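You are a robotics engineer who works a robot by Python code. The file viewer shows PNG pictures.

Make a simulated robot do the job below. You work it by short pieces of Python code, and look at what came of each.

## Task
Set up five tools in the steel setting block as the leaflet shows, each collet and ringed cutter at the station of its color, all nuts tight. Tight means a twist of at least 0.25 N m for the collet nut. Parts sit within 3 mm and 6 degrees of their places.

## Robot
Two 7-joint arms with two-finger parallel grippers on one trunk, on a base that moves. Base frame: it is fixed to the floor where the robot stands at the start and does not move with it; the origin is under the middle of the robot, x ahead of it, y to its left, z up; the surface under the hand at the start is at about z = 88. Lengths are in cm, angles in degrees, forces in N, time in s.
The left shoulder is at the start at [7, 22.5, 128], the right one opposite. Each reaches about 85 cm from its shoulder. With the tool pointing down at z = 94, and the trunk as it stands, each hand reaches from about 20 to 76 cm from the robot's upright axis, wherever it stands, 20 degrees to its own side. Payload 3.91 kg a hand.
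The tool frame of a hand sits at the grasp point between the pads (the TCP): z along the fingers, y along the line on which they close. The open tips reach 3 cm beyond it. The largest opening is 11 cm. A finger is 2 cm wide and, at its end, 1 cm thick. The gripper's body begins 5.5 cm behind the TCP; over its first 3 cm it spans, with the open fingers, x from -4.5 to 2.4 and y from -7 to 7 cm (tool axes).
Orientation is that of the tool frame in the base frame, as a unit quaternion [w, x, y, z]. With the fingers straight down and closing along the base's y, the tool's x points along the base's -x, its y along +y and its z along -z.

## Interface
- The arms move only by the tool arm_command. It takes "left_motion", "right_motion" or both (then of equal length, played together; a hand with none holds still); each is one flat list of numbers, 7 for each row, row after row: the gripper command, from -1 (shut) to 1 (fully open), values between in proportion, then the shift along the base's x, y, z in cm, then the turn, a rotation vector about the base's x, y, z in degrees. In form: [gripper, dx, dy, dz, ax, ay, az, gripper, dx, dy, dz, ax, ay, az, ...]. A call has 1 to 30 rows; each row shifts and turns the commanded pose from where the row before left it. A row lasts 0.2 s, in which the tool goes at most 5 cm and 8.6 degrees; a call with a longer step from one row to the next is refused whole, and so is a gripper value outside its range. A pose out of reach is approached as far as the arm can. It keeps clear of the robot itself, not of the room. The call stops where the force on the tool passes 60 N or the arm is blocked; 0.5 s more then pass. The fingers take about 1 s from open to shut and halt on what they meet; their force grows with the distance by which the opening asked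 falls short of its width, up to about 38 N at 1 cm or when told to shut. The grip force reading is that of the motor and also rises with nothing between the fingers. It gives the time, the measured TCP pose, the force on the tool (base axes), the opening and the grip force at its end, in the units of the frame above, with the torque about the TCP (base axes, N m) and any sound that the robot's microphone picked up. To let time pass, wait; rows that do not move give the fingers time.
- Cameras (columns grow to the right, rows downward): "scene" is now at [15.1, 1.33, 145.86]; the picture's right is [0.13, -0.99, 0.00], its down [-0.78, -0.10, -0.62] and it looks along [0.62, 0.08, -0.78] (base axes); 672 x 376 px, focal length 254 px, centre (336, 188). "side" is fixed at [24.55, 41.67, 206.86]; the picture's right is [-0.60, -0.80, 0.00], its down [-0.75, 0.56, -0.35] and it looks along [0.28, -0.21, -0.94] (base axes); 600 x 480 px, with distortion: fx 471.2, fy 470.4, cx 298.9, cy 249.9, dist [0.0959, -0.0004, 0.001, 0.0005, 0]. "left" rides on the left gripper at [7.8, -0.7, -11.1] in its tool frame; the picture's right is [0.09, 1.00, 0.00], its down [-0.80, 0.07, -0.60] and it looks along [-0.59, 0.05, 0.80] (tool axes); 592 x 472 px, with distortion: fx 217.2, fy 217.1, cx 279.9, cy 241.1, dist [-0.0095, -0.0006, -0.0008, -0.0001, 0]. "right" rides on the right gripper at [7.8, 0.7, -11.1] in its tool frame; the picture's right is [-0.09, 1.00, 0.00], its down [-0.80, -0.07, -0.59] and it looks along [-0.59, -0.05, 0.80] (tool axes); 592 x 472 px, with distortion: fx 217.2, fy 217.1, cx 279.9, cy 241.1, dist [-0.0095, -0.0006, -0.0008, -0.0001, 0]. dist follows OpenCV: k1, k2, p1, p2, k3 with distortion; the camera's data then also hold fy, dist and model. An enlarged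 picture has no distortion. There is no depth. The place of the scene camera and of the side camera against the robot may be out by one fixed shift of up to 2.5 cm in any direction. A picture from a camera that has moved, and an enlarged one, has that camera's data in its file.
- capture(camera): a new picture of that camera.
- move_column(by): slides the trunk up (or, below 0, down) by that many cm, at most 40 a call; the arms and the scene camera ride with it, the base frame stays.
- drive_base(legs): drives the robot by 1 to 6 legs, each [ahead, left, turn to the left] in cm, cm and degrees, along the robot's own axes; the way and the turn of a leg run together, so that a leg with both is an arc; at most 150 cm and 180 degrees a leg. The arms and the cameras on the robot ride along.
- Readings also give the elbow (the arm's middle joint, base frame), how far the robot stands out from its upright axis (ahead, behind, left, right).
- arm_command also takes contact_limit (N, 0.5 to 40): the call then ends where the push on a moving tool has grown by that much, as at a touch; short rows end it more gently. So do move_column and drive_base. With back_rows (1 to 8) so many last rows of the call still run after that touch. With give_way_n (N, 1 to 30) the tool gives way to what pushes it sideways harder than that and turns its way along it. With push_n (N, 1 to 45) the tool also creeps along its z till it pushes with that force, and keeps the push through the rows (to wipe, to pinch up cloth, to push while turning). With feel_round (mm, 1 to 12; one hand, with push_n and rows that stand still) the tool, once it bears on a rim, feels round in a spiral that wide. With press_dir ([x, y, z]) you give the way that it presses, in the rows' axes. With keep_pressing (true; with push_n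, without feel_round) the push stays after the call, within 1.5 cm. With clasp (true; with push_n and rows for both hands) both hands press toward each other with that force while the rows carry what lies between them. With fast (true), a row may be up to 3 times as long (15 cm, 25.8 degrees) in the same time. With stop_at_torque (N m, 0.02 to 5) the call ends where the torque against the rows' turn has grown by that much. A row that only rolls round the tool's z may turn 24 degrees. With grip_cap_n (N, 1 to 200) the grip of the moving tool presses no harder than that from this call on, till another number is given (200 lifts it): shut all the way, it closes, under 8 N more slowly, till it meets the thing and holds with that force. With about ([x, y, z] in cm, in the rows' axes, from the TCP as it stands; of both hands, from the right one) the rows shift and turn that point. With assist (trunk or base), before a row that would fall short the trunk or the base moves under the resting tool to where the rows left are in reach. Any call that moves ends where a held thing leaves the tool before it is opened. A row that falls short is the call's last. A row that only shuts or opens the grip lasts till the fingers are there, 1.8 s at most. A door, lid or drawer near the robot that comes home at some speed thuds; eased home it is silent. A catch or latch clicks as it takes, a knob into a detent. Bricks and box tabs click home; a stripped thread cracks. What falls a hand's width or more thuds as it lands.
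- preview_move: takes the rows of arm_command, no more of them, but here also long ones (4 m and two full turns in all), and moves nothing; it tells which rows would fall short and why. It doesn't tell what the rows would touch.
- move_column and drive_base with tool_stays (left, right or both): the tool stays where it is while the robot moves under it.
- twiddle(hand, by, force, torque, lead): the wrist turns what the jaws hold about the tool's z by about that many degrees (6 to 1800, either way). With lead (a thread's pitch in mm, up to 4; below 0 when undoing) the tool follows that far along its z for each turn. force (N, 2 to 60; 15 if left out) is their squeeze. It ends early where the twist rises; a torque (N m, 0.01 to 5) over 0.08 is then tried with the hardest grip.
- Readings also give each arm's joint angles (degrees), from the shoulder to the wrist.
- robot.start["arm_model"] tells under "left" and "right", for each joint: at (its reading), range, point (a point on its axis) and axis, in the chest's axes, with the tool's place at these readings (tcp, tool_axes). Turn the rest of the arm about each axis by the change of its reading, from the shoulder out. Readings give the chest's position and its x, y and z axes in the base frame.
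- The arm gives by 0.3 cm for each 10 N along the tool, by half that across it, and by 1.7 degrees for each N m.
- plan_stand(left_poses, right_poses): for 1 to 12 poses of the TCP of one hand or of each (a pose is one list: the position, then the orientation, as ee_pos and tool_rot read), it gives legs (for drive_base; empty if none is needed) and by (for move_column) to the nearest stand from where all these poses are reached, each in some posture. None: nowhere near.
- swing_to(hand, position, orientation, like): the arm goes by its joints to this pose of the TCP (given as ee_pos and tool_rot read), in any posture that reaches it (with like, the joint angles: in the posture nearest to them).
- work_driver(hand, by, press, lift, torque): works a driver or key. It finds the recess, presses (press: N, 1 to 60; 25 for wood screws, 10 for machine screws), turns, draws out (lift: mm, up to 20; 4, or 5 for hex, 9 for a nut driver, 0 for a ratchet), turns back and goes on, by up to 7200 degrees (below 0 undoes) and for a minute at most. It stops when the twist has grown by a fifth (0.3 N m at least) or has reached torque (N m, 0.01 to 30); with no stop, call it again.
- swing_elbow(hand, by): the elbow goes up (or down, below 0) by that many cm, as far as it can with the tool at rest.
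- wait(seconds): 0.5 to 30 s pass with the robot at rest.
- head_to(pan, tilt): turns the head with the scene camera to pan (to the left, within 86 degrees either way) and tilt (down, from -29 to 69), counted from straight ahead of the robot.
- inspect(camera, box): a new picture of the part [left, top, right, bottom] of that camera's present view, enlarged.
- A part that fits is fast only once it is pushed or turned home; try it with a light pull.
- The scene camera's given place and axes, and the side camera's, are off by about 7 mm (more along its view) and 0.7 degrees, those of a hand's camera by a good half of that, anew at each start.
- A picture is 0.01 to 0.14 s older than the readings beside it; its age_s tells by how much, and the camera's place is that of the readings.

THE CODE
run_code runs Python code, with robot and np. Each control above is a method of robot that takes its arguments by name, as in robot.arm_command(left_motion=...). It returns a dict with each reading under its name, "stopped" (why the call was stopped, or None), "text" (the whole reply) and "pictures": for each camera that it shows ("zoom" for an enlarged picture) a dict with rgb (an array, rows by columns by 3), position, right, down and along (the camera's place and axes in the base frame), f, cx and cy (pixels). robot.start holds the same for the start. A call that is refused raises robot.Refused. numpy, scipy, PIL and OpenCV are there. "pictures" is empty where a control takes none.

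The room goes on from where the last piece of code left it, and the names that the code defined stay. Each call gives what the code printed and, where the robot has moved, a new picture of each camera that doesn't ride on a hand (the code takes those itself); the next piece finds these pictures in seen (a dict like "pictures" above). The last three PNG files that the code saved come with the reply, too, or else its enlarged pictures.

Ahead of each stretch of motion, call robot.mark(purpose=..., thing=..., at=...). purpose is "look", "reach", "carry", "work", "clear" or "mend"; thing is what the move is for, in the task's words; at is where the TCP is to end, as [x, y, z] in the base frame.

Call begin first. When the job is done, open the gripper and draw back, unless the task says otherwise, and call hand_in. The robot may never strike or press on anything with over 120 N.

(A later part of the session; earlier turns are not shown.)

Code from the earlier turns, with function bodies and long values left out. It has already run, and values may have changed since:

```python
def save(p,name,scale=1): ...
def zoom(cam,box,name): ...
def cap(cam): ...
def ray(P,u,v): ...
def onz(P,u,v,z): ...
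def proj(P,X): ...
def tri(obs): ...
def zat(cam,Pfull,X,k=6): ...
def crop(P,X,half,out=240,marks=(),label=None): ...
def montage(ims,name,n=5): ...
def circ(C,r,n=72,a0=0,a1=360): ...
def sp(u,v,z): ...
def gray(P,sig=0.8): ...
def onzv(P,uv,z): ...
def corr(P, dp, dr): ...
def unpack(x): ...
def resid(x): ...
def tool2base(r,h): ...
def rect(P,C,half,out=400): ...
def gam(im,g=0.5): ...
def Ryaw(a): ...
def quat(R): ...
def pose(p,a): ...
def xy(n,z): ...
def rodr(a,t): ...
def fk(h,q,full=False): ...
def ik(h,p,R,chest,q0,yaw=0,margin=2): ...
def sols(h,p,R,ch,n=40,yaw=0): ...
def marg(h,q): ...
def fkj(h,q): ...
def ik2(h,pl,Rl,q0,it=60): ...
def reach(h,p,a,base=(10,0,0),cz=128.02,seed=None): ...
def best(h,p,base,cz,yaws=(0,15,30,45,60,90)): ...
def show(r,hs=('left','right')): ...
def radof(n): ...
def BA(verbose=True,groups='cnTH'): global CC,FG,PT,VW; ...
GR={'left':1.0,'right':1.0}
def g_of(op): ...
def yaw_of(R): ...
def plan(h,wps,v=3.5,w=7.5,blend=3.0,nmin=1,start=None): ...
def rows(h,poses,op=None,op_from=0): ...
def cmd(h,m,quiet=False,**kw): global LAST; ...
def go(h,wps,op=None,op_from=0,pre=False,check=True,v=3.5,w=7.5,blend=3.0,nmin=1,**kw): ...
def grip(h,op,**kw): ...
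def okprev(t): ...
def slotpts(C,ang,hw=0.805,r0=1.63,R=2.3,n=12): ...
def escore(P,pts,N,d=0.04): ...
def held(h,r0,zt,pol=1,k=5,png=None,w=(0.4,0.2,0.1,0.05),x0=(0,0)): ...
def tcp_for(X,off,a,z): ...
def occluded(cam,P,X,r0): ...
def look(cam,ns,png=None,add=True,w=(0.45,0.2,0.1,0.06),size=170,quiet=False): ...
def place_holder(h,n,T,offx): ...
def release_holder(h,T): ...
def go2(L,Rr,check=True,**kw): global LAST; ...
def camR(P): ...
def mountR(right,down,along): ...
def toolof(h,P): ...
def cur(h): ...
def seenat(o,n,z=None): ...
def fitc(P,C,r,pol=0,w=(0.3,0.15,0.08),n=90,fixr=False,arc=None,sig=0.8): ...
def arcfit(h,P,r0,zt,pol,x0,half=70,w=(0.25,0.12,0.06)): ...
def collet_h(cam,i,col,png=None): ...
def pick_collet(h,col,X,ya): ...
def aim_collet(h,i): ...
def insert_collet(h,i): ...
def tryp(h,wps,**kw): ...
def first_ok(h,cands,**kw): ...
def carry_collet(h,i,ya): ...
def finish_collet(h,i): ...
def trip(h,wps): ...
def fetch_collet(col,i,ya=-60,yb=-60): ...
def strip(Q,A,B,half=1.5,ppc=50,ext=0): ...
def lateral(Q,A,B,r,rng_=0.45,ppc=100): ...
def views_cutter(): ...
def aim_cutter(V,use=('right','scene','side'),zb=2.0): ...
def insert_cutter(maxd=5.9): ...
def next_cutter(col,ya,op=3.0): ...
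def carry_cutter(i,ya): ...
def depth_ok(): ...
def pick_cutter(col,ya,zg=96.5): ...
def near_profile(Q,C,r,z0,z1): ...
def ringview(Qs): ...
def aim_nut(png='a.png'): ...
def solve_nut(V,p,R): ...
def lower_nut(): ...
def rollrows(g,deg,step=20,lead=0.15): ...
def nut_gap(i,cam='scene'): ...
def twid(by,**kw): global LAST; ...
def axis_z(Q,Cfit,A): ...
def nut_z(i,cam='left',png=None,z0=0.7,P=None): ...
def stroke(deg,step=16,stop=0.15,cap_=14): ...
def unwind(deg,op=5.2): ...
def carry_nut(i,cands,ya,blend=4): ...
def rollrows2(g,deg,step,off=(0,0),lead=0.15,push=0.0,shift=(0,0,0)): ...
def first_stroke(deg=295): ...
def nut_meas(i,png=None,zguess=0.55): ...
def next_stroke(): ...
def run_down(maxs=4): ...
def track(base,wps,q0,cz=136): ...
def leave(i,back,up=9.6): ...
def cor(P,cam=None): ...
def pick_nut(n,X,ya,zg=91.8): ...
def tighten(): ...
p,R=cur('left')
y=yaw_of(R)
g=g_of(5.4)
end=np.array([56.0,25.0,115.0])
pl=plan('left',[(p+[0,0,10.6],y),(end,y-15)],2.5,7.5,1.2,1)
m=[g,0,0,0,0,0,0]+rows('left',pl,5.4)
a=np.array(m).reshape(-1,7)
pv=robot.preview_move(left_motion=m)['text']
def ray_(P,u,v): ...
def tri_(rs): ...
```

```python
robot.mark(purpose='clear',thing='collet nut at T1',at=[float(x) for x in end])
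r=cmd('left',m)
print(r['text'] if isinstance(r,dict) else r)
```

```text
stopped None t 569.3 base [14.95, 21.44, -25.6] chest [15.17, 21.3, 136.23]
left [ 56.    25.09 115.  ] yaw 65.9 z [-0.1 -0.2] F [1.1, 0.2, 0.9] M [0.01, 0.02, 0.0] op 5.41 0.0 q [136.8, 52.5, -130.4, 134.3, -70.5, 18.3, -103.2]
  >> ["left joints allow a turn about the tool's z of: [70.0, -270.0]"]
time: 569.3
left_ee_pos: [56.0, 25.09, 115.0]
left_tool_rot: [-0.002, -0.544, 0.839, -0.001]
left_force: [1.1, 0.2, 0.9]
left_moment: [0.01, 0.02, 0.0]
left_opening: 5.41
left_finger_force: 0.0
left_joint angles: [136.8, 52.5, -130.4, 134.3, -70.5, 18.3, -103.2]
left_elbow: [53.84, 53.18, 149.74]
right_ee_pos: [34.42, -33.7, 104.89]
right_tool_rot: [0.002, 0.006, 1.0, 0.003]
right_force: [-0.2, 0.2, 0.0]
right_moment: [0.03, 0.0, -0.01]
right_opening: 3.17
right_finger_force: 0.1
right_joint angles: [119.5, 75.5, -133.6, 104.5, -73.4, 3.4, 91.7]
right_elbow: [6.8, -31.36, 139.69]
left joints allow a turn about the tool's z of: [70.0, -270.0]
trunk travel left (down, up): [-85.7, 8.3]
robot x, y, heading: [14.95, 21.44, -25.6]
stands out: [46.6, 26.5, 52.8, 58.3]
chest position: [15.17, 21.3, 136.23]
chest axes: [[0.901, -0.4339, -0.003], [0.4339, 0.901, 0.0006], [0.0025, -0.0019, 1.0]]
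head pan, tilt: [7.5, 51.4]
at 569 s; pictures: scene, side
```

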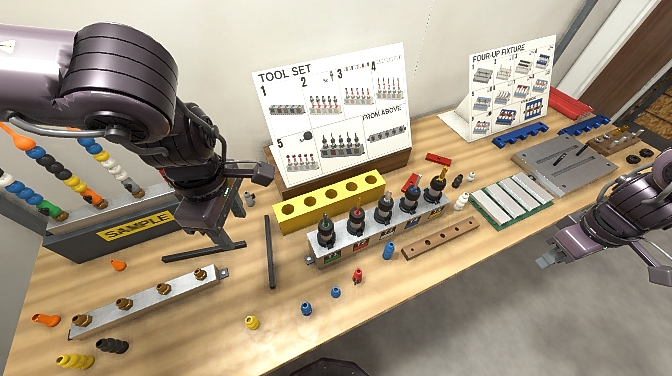

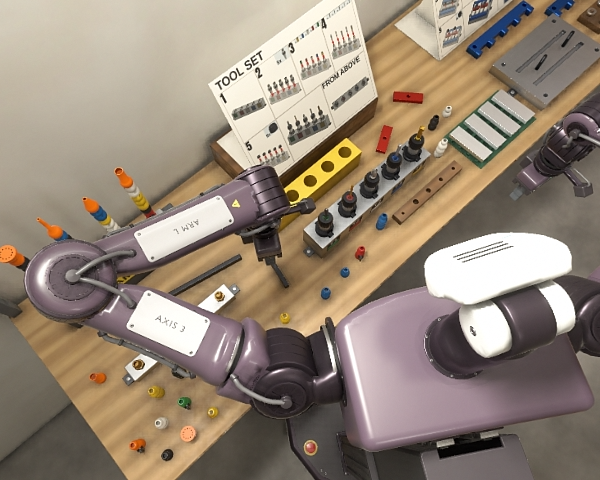

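```python
from PIL import Image
def z_(cam,box,name):
    r=robot.inspect(camera=cam,box=box); P=r['pictures']['zoom']
    im=Image.fromarray(np.array(P['rgb']).astype('uint8')); 
    if im.width<1100: im=im.resize((int(im.width*1.7),int(im.height*1.7)),Image.LANCZOS)
    im.save(name); return P
Z1=z_('scene',[296,155,466,275],'fin_scene.png')
Z2=z_('side',[290,115,445,265],'fin_side.png')
Z3=z_('scene',[245,35,425,185],'fin_leaf.png')
```

```text
at 569 s; pictures: fin_scene.png, fin_side.png, fin_leaf.png
```

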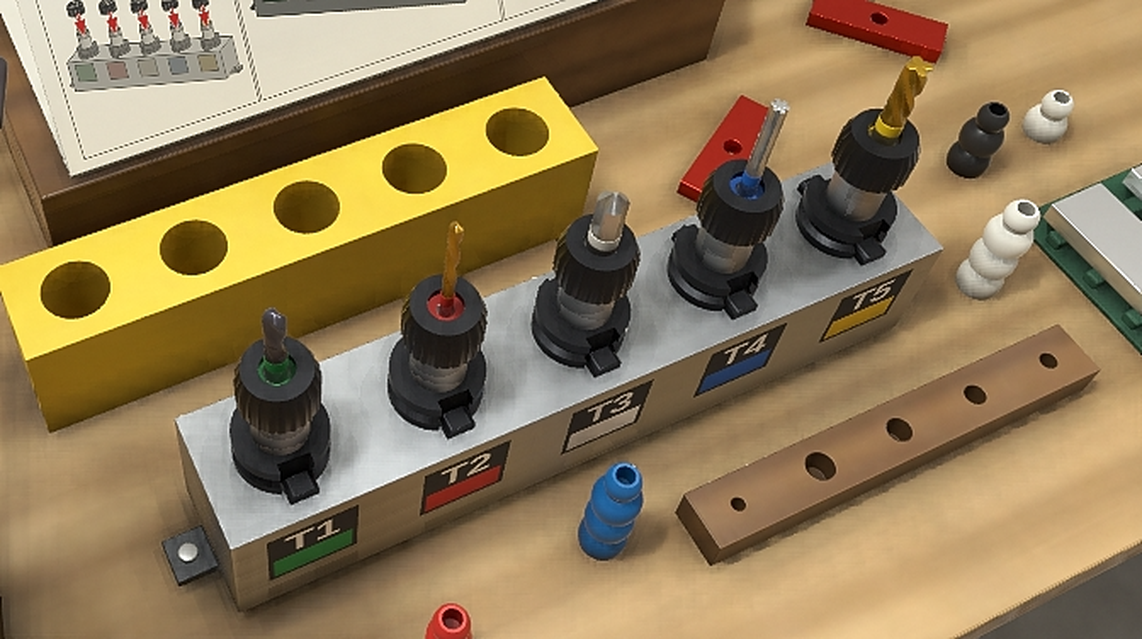

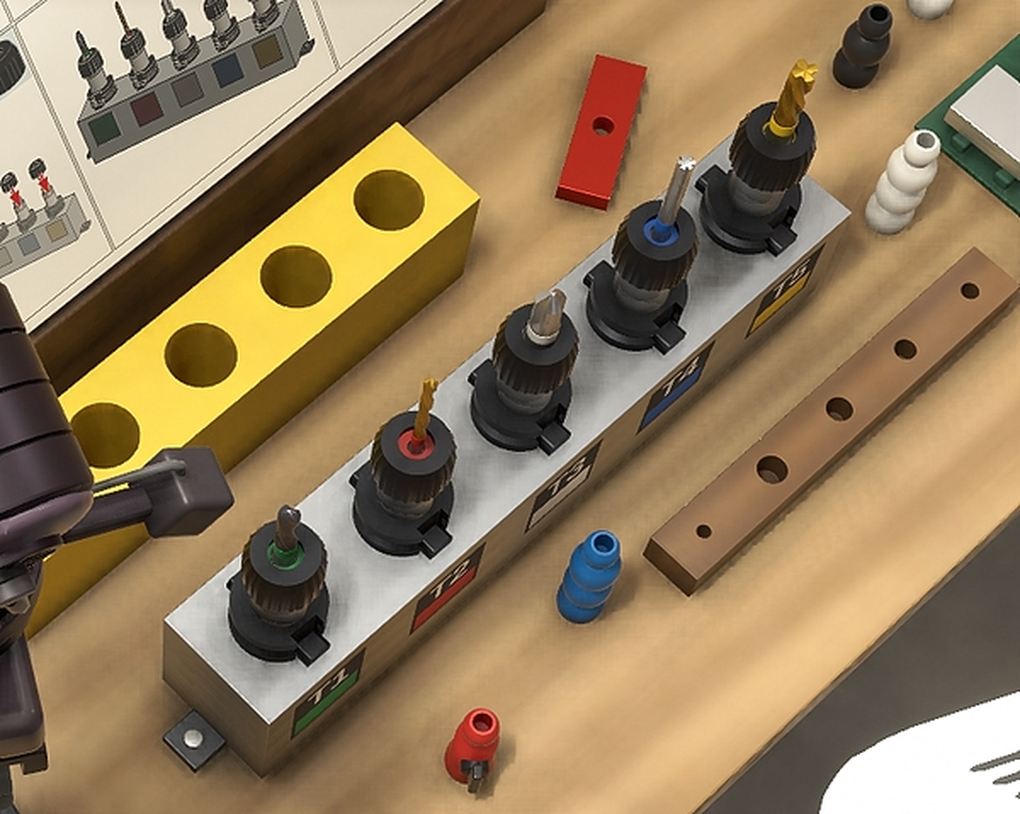

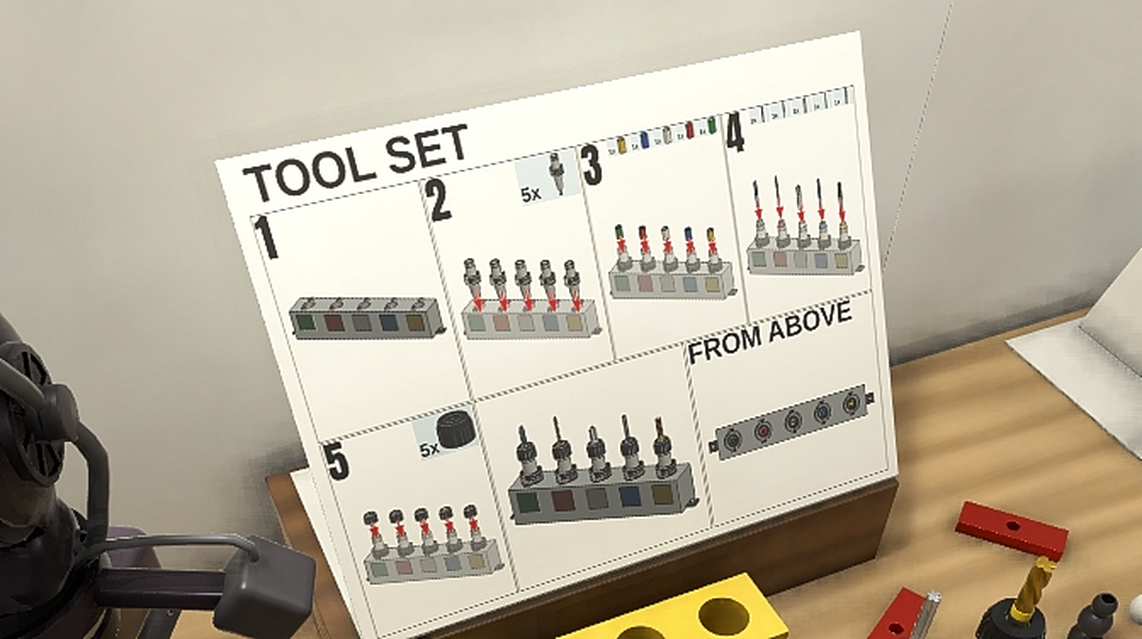

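```python
a=np.array(robot.start['pictures']['side']['rgb']).astype('uint8'); b=np.array(robot.capture(camera='side')['pictures']['side']['rgb']).astype('uint8')
Image.fromarray(np.hstack([a,b])).resize((1920,768),Image.LANCZOS).save('cmp.png')
```

```text
at 569 s; pictures: cmp.png
```

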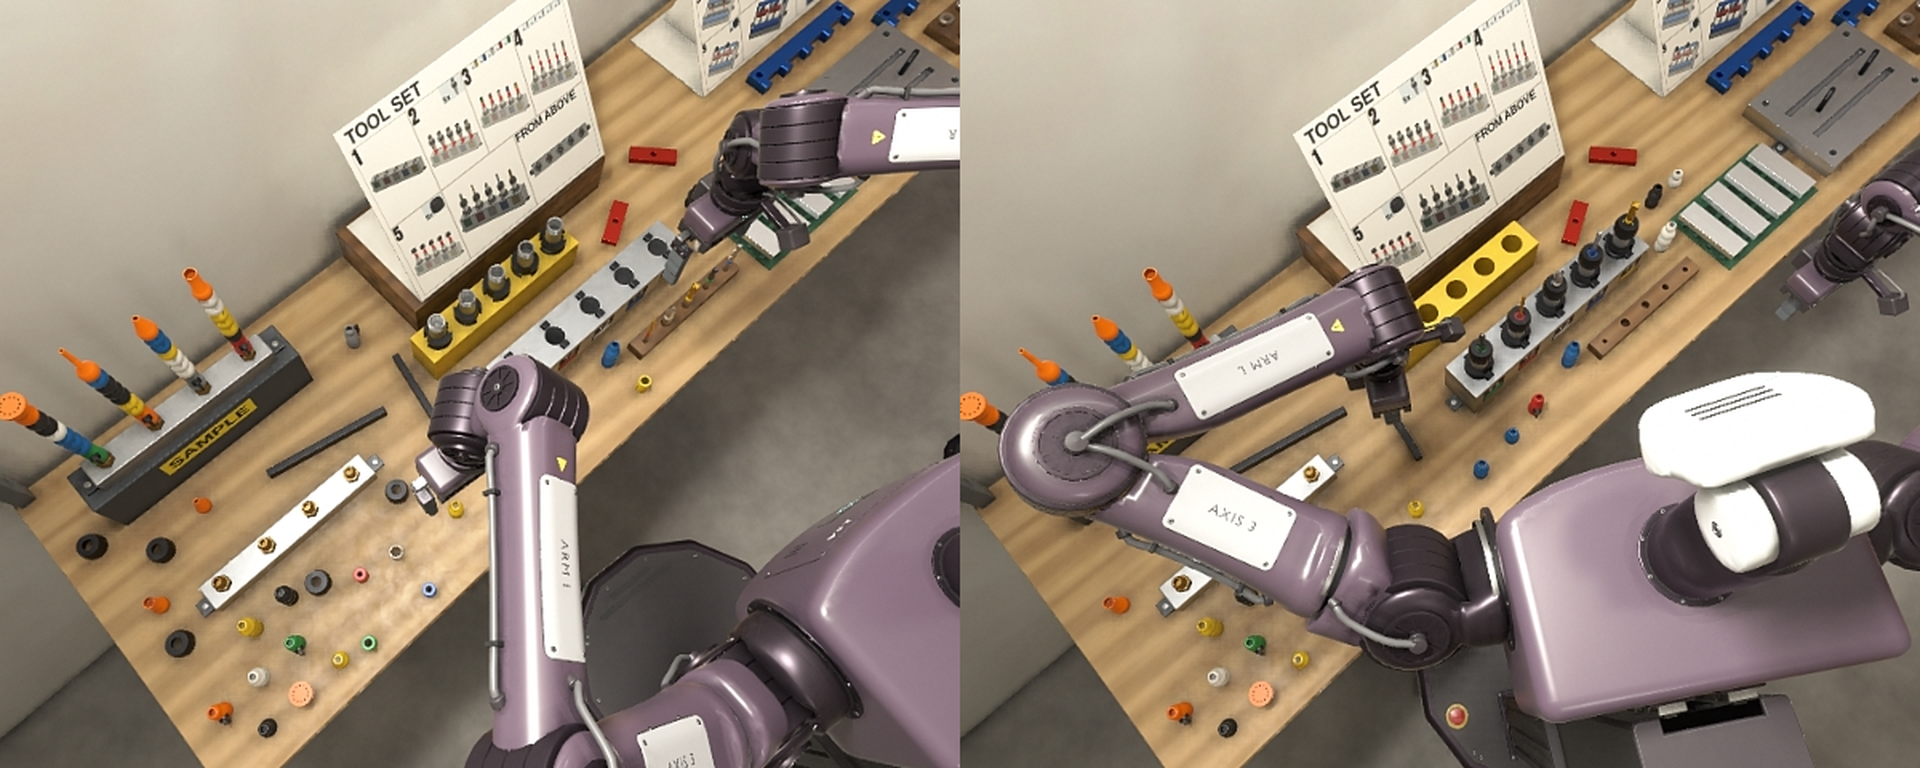

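Request:
hand_in()

```text
Handed in.
```

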